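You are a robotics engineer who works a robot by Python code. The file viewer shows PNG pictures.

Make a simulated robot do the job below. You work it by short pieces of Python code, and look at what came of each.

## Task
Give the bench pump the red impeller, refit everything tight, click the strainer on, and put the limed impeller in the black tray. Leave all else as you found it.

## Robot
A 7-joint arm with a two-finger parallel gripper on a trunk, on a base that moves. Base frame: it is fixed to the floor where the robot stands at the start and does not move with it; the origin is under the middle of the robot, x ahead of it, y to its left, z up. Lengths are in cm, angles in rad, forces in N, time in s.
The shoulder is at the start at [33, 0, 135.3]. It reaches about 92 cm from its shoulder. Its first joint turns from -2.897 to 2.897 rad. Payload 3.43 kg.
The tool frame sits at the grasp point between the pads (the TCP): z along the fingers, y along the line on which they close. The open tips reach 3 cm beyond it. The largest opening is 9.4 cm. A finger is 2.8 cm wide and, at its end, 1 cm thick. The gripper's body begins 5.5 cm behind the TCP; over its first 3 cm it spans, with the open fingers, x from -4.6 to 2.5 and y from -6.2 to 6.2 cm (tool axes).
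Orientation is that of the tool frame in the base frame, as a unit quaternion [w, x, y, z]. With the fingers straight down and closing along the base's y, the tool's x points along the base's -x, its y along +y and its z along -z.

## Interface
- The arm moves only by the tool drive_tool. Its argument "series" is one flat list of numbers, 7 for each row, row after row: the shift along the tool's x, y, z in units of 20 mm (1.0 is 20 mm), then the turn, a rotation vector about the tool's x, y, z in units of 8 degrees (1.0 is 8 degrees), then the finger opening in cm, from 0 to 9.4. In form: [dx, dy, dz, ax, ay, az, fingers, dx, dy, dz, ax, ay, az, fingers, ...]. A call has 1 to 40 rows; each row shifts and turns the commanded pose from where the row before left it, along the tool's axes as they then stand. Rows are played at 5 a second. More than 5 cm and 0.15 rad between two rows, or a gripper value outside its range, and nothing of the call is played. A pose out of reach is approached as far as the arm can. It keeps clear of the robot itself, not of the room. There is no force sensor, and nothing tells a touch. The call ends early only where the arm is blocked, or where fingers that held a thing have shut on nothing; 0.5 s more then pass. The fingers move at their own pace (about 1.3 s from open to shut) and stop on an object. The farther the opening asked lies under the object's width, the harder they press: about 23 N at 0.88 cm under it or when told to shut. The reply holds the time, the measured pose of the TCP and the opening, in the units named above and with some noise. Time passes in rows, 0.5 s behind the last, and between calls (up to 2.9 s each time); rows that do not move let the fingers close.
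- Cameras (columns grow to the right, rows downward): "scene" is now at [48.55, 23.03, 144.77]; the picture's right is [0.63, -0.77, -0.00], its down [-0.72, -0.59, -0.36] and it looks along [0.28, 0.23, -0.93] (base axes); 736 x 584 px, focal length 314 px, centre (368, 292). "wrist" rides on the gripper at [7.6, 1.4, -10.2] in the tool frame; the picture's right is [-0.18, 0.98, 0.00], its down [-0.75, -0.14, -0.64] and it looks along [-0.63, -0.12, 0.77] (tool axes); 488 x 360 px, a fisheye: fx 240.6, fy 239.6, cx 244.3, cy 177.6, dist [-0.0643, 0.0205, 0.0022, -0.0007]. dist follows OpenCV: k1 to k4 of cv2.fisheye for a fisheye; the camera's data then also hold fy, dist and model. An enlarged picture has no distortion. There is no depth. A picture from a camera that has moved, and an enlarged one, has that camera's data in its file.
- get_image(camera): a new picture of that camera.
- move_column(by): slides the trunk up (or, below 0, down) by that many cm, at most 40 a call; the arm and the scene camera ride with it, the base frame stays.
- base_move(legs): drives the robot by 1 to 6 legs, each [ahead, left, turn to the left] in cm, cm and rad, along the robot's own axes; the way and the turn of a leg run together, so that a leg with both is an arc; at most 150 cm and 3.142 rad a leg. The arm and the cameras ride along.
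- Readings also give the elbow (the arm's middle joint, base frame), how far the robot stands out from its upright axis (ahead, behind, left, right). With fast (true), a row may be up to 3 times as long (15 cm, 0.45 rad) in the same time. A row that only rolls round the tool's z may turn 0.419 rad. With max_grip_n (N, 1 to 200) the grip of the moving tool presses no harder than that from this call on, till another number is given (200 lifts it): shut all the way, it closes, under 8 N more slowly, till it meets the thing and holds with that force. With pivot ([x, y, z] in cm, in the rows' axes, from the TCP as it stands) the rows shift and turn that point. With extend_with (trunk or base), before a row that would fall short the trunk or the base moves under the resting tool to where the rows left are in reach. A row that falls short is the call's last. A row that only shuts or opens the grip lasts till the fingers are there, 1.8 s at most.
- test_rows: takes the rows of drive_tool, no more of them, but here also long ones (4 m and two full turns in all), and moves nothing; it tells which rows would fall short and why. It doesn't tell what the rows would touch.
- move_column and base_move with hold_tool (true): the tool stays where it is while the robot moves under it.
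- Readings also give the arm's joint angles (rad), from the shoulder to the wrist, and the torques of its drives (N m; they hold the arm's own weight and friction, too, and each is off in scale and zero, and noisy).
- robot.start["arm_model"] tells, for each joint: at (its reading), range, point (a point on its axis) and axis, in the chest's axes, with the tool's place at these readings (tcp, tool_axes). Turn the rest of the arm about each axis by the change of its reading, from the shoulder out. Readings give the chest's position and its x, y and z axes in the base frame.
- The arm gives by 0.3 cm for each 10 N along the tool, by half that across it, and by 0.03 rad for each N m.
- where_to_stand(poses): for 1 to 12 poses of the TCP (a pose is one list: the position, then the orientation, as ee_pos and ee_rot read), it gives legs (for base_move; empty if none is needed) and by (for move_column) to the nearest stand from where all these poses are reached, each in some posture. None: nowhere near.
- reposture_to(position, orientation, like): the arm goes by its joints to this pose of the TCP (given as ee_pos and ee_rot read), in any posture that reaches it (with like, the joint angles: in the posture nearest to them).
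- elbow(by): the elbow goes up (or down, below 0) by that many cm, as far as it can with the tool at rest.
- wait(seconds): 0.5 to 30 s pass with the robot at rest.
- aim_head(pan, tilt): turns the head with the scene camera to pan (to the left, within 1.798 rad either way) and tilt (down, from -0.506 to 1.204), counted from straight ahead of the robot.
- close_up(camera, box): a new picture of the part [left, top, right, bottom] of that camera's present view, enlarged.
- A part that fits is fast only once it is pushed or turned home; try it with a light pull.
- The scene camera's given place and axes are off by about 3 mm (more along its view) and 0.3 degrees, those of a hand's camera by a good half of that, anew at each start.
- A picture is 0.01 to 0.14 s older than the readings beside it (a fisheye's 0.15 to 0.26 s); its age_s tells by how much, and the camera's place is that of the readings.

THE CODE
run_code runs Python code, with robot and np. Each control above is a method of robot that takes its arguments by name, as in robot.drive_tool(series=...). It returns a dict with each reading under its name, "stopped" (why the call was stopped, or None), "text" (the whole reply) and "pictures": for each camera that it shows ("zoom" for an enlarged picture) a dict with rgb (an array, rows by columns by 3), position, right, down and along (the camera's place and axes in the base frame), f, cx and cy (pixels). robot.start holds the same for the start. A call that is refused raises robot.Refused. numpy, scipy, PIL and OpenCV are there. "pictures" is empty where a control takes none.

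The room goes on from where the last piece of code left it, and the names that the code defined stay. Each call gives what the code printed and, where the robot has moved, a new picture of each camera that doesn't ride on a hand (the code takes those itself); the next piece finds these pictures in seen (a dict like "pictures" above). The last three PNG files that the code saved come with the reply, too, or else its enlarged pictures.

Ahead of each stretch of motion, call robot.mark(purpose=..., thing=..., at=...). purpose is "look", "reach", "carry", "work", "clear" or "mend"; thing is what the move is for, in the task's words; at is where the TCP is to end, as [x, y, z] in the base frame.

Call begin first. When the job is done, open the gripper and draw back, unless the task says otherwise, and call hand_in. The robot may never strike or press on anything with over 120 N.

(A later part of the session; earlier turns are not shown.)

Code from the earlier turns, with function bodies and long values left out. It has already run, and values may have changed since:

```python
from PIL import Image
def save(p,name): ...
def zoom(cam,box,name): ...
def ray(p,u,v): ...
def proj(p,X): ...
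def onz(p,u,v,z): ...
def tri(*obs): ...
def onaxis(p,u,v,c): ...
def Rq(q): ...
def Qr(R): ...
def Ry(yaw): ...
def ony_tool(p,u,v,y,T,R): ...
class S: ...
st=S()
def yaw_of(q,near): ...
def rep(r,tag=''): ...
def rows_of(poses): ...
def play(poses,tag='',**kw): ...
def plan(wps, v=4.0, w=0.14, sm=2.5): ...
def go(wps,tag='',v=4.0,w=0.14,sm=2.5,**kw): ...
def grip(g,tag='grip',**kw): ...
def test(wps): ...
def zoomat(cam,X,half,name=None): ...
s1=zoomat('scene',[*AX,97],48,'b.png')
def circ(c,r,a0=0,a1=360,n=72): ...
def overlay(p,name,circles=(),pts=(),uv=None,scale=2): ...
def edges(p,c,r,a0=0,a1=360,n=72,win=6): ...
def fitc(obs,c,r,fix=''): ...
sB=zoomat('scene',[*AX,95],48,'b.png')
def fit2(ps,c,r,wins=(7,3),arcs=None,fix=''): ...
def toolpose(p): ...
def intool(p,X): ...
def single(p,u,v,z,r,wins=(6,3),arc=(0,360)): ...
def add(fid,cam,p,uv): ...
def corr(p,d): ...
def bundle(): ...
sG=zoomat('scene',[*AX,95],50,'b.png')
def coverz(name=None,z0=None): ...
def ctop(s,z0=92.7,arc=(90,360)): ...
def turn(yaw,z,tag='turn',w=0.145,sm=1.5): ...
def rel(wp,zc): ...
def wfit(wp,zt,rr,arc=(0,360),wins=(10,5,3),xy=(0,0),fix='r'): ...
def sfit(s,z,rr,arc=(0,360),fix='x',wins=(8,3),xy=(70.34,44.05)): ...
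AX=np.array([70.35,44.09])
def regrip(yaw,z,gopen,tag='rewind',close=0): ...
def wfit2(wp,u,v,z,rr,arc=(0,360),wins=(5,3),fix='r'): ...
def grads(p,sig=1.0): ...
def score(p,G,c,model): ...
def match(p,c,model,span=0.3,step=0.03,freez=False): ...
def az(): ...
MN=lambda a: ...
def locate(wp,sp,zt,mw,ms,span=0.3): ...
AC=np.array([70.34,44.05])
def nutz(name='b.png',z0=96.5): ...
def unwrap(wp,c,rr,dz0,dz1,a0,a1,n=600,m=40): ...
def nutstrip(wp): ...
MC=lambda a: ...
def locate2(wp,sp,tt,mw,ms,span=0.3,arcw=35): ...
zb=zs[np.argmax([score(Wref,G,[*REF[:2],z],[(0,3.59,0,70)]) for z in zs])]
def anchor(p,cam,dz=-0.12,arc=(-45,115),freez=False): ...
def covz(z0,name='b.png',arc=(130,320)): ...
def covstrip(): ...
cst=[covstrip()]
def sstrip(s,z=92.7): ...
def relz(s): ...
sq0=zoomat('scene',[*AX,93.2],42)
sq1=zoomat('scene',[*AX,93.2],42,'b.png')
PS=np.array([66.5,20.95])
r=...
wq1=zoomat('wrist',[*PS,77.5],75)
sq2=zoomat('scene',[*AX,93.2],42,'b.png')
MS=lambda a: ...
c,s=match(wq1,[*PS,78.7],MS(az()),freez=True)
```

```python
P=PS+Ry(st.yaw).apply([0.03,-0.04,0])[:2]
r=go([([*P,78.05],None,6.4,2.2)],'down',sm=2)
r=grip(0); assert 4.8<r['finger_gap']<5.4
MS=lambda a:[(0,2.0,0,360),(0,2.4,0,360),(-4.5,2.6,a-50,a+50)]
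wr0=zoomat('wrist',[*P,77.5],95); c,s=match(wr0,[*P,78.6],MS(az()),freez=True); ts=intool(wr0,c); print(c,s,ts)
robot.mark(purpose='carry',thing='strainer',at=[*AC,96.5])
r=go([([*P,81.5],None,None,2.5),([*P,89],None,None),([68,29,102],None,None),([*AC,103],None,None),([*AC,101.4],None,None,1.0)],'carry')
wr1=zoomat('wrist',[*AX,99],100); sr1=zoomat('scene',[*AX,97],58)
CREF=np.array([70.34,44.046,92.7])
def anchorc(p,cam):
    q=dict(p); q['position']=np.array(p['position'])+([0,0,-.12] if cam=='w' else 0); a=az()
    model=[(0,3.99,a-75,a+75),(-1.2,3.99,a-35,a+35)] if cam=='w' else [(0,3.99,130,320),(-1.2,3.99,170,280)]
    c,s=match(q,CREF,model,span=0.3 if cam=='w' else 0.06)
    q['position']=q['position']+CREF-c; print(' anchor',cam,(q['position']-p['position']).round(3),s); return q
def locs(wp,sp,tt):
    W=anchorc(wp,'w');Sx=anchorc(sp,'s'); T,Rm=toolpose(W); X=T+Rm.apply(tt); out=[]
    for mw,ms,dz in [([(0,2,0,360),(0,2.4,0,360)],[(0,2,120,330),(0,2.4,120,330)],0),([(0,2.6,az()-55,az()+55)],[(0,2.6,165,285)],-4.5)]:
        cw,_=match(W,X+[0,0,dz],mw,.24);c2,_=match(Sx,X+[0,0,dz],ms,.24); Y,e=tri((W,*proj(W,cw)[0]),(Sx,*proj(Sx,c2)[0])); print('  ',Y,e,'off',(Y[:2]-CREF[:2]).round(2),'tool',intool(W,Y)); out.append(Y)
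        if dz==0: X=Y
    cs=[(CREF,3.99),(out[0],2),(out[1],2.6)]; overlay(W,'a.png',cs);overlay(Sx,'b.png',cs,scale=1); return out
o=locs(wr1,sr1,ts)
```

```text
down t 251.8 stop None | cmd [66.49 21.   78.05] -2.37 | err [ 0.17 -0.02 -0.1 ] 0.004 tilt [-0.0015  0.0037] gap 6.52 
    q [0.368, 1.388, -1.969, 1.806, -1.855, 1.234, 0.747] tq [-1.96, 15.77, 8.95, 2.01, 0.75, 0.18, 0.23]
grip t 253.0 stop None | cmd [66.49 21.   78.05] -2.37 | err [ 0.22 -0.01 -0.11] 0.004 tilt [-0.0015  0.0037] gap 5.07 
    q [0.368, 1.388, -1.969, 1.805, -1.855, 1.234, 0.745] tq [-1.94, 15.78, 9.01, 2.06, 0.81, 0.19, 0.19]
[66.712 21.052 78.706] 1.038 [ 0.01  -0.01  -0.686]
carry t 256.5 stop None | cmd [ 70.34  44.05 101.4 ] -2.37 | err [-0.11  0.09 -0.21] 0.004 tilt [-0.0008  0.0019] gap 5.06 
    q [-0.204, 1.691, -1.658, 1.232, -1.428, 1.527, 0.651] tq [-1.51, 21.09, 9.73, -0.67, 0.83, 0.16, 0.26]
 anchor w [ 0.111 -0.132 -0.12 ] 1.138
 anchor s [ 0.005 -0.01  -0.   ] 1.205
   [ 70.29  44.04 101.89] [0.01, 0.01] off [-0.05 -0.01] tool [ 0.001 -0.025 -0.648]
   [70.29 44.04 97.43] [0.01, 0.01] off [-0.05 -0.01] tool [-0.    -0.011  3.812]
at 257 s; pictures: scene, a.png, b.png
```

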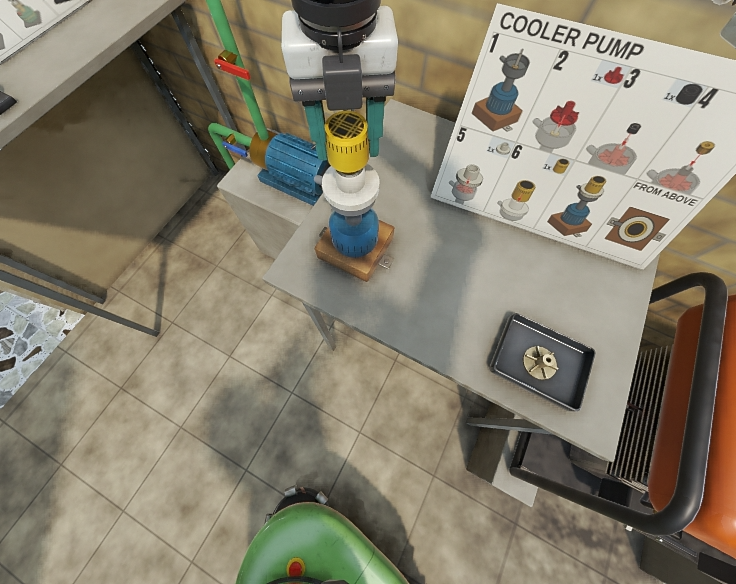

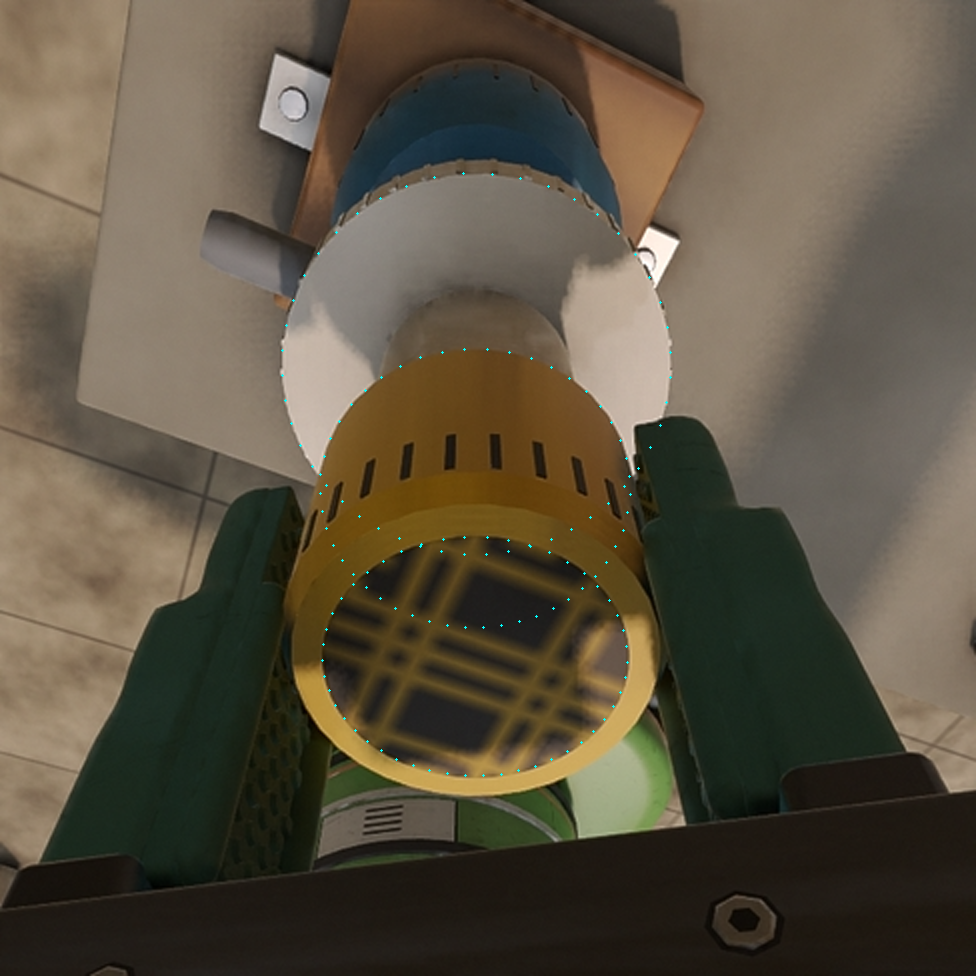

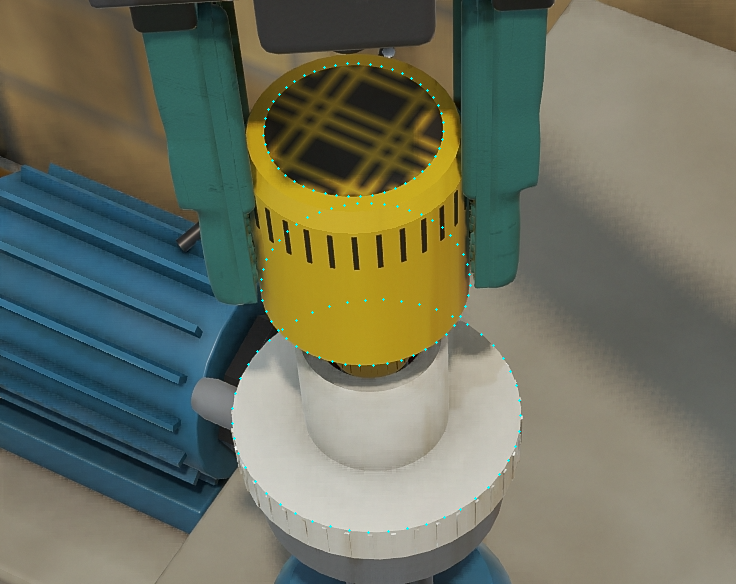

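```python
A5=AC+[0.04,0.01]
robot.mark(purpose='work',thing='strainer',at=[*A5,96.15])
r=go([([*A5,100.6],None,None,0.8),([*A5,97.5],None,None,0.7),([*A5,96.15],None,None,0.35)],'press',sm=1.5)
wr2=zoomat('wrist',[*AX,96],105); sr2=zoomat('scene',[*AX,94],48)
o=locs(wr2,sr2,ts)
def strz(s):
    Sx=anchorc(s,'s');G=grads(Sx);zs=np.arange(92.5,93.6,.004)
    return [round(zs[np.argmax([score(Sx,G,[70.34,44.046,z],m) for z in zs])],3) for m in ([(0,2.595,165,285)],[(4.47,1.99,130,320),(4.47,2.39,130,320)])]
print('now',strz(sr2),'orig',strz(sB),strz(s1))
```

```text
press t 258.9 stop None | cmd [70.38 44.06 96.15] -2.37 | err [-0.09  0.08  0.41] 0.005 tilt [0.0029 0.0034] gap 5.06 
    q [-0.208, 1.628, -1.702, 1.234, -1.475, 1.463, 0.656] tq [-0.7, 15.56, 5.08, -0.9, -0.23, -0.07, 0.18]
 anchor w [-0.153 -0.044 -0.12 ] 0.945
 anchor s [ 0.01  -0.014  0.   ] 1.076
   [70.31 44.01 97.21] [0.0, 0.0] off [-0.03 -0.04] tool [-0.001 -0.011 -0.655]
   [70.33 44.03 92.75] [0.0, 0.0] off [-0.01 -0.02] tool [4.000e-03 2.000e-03 3.805e+00]
 anchor s [ 0.01  -0.014  0.   ] 1.076
 anchor s [ 0.004 -0.01   0.   ] 1.067
 anchor s [-0.008 -0.019  0.   ] 0.795
now [np.float64(92.728), np.float64(92.672)] orig [np.float64(92.724), np.float64(92.656)] [np.float64(92.728), np.float64(92.672)]
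at 259 s; pictures: scene, a.png, b.png
```

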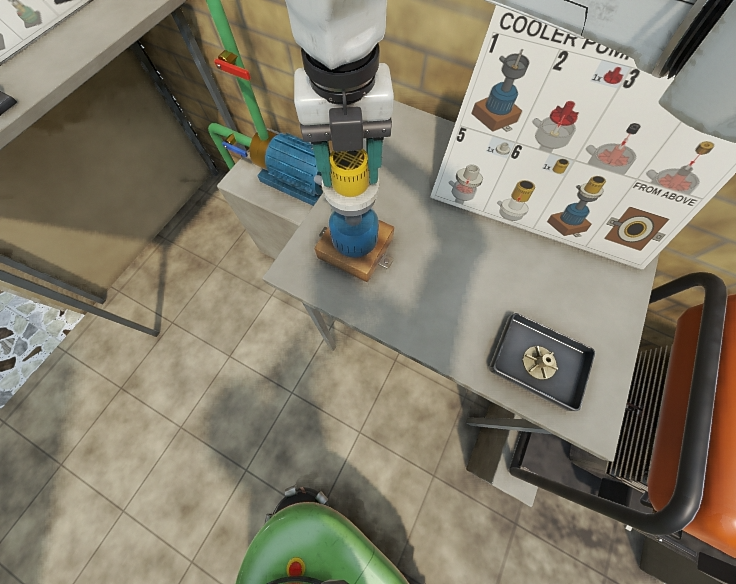

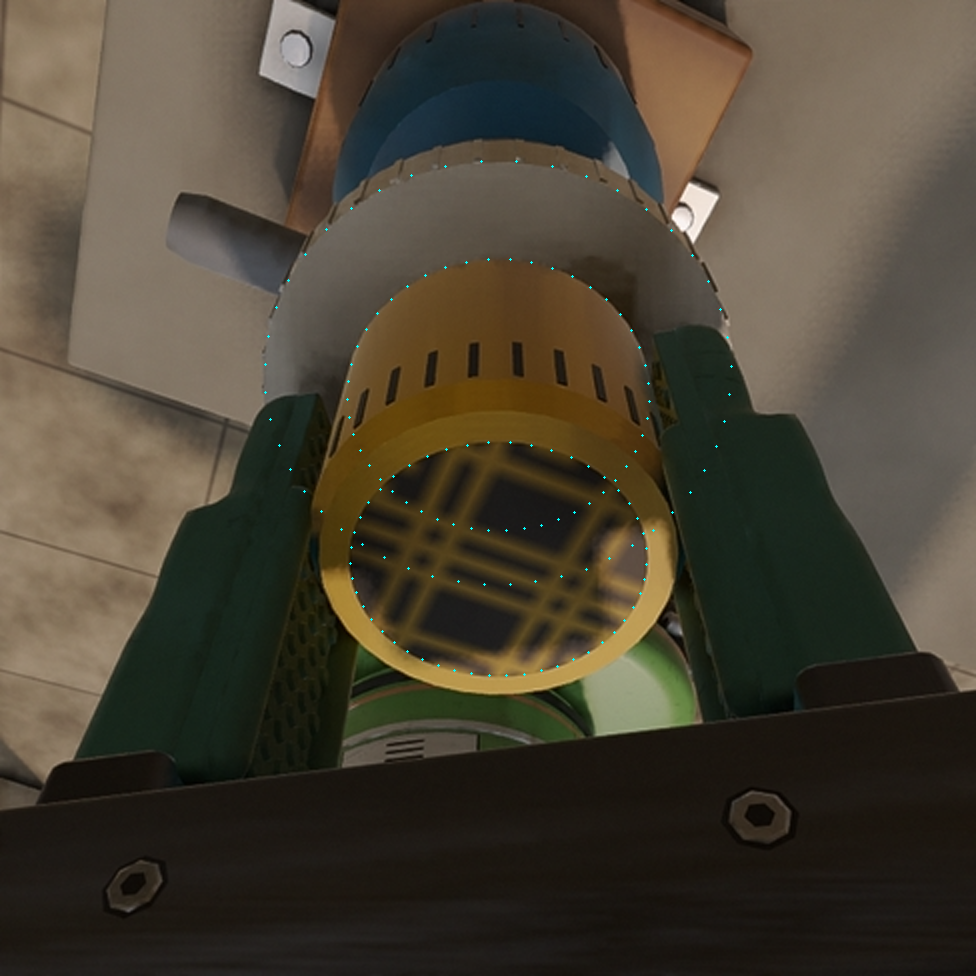

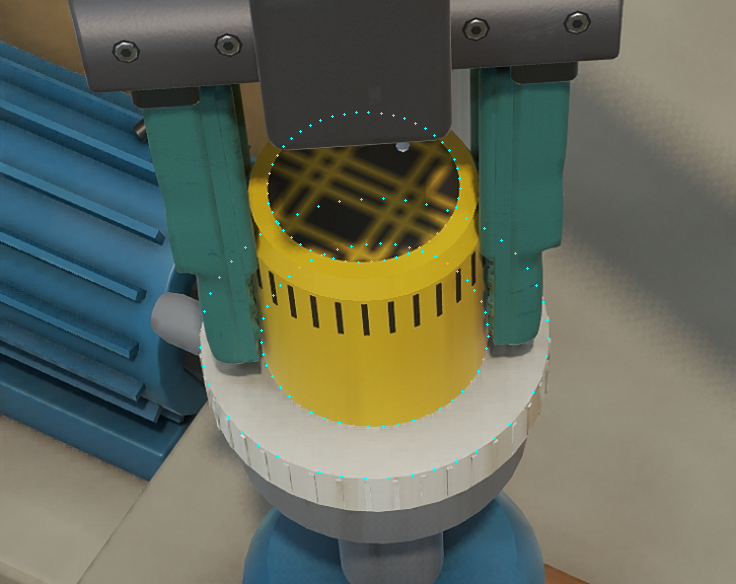

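```python
robot.mark(purpose='work',thing='strainer',at=[*A5,96.85])
r=go([([*A5,96.85],None,None,0.25)],'tug',sm=1.5)
sr3=zoomat('scene',[*AX,94],48,'b.png'); print(strz(sr3))
```

```text
tug t 260.0 stop None | cmd [70.38 44.06 96.85] -2.37 | err [-0.09  0.09 -0.28] 0.005 tilt [0.0037 0.0015] gap 5.06 
    q [-0.208, 1.63, -1.702, 1.236, -1.475, 1.464, 0.658] tq [-1.22, 23.41, 11.03, -0.87, 0.94, 0.15, 0.21]
 anchor s [-0.005 -0.011  0.   ] 1.07
[np.float64(92.728), np.float64(92.676)]
at 260 s; pictures: scene, b.png
```

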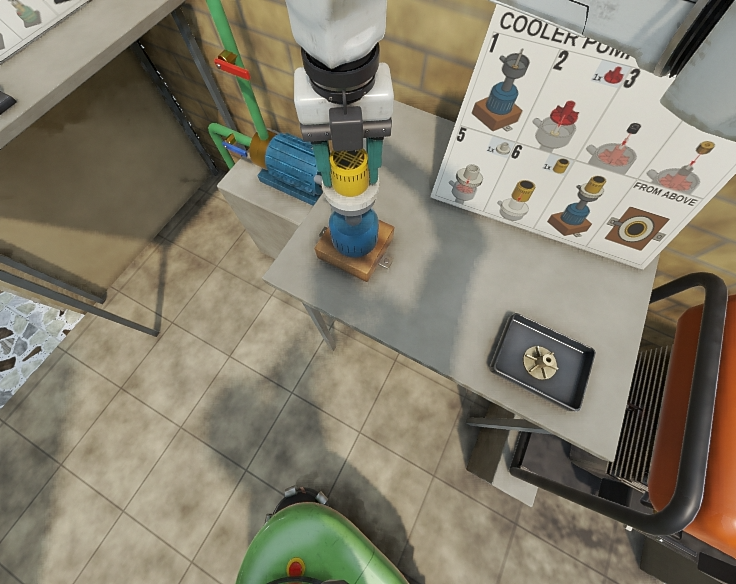

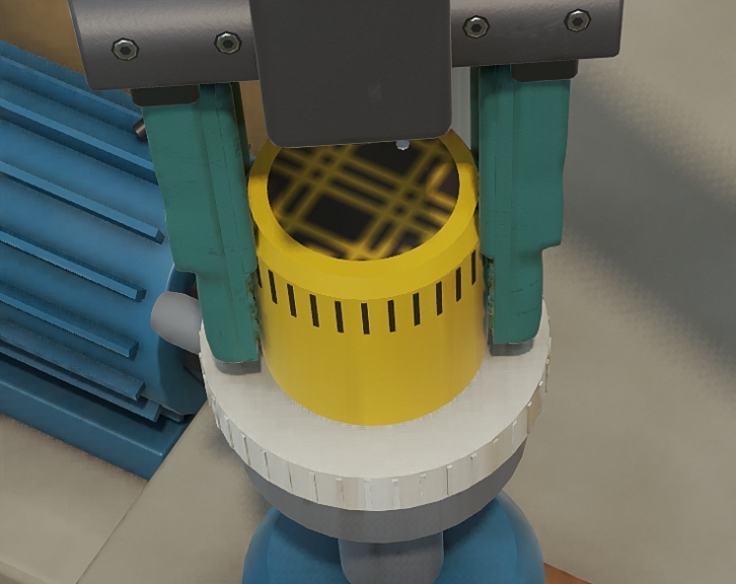

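```python
robot.mark(purpose='clear',thing='strainer',at=[72,27,110])
r=grip(8.0)
r=go([([*A5,104],None,9.4,2.5),([72,27,110],None,9.4)],'away')
sF=zoomat('scene',[*AX,93],55,'a.png'); print(strz(sF))
zoom('scene',[478,305,608,418],'b.png');
```

```text
grip t 261.0 stop None | cmd [70.38 44.06 96.85] -2.37 | err [ 0.16  0.04 -0.12] 0.005 tilt [0.0029 0.0034] gap 7.94 
    q [-0.206, 1.632, -1.7, 1.236, -1.473, 1.466, 0.656] tq [-1.82, 20.69, 9.51, -0.46, 0.83, 0.28, 0.24]
away t 263.6 stop None | cmd [ 72.  27. 110.] -2.37 | err [ 0.1   0.16 -0.14] 0.005 tilt [0.0029 0.0034] gap 9.18 
    q [0.26, 1.803, -1.492, 1.628, -1.333, 1.63, 0.609] tq [-2.21, 16.94, 9.58, -1.79, 0.8, 0.31, 0.25]
 anchor s [ 0.005 -0.002  0.   ] 1.201
[np.float64(92.724), np.float64(92.664)]
at 264 s; pictures: scene, a.png, b.png
```

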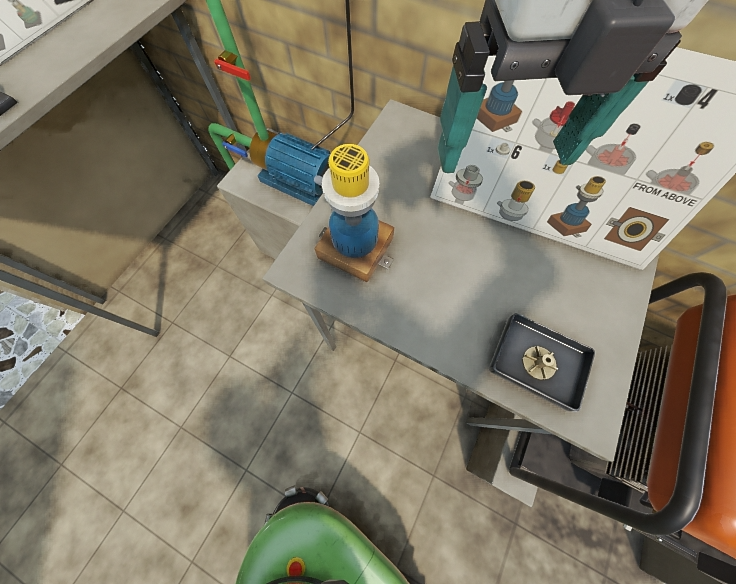

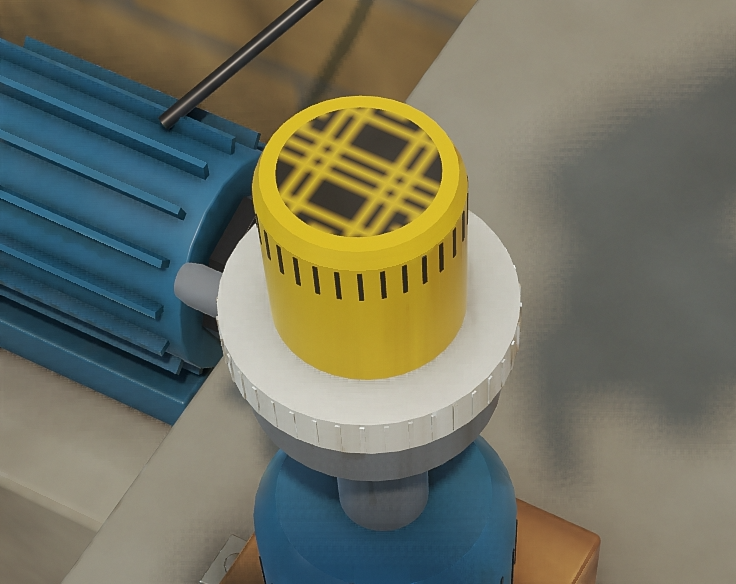

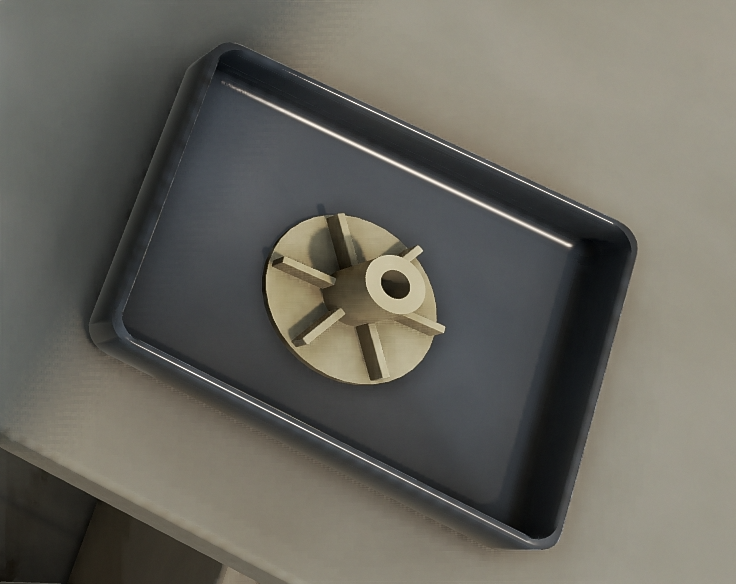

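Request:
hand_in()

```text
Handed in.
```

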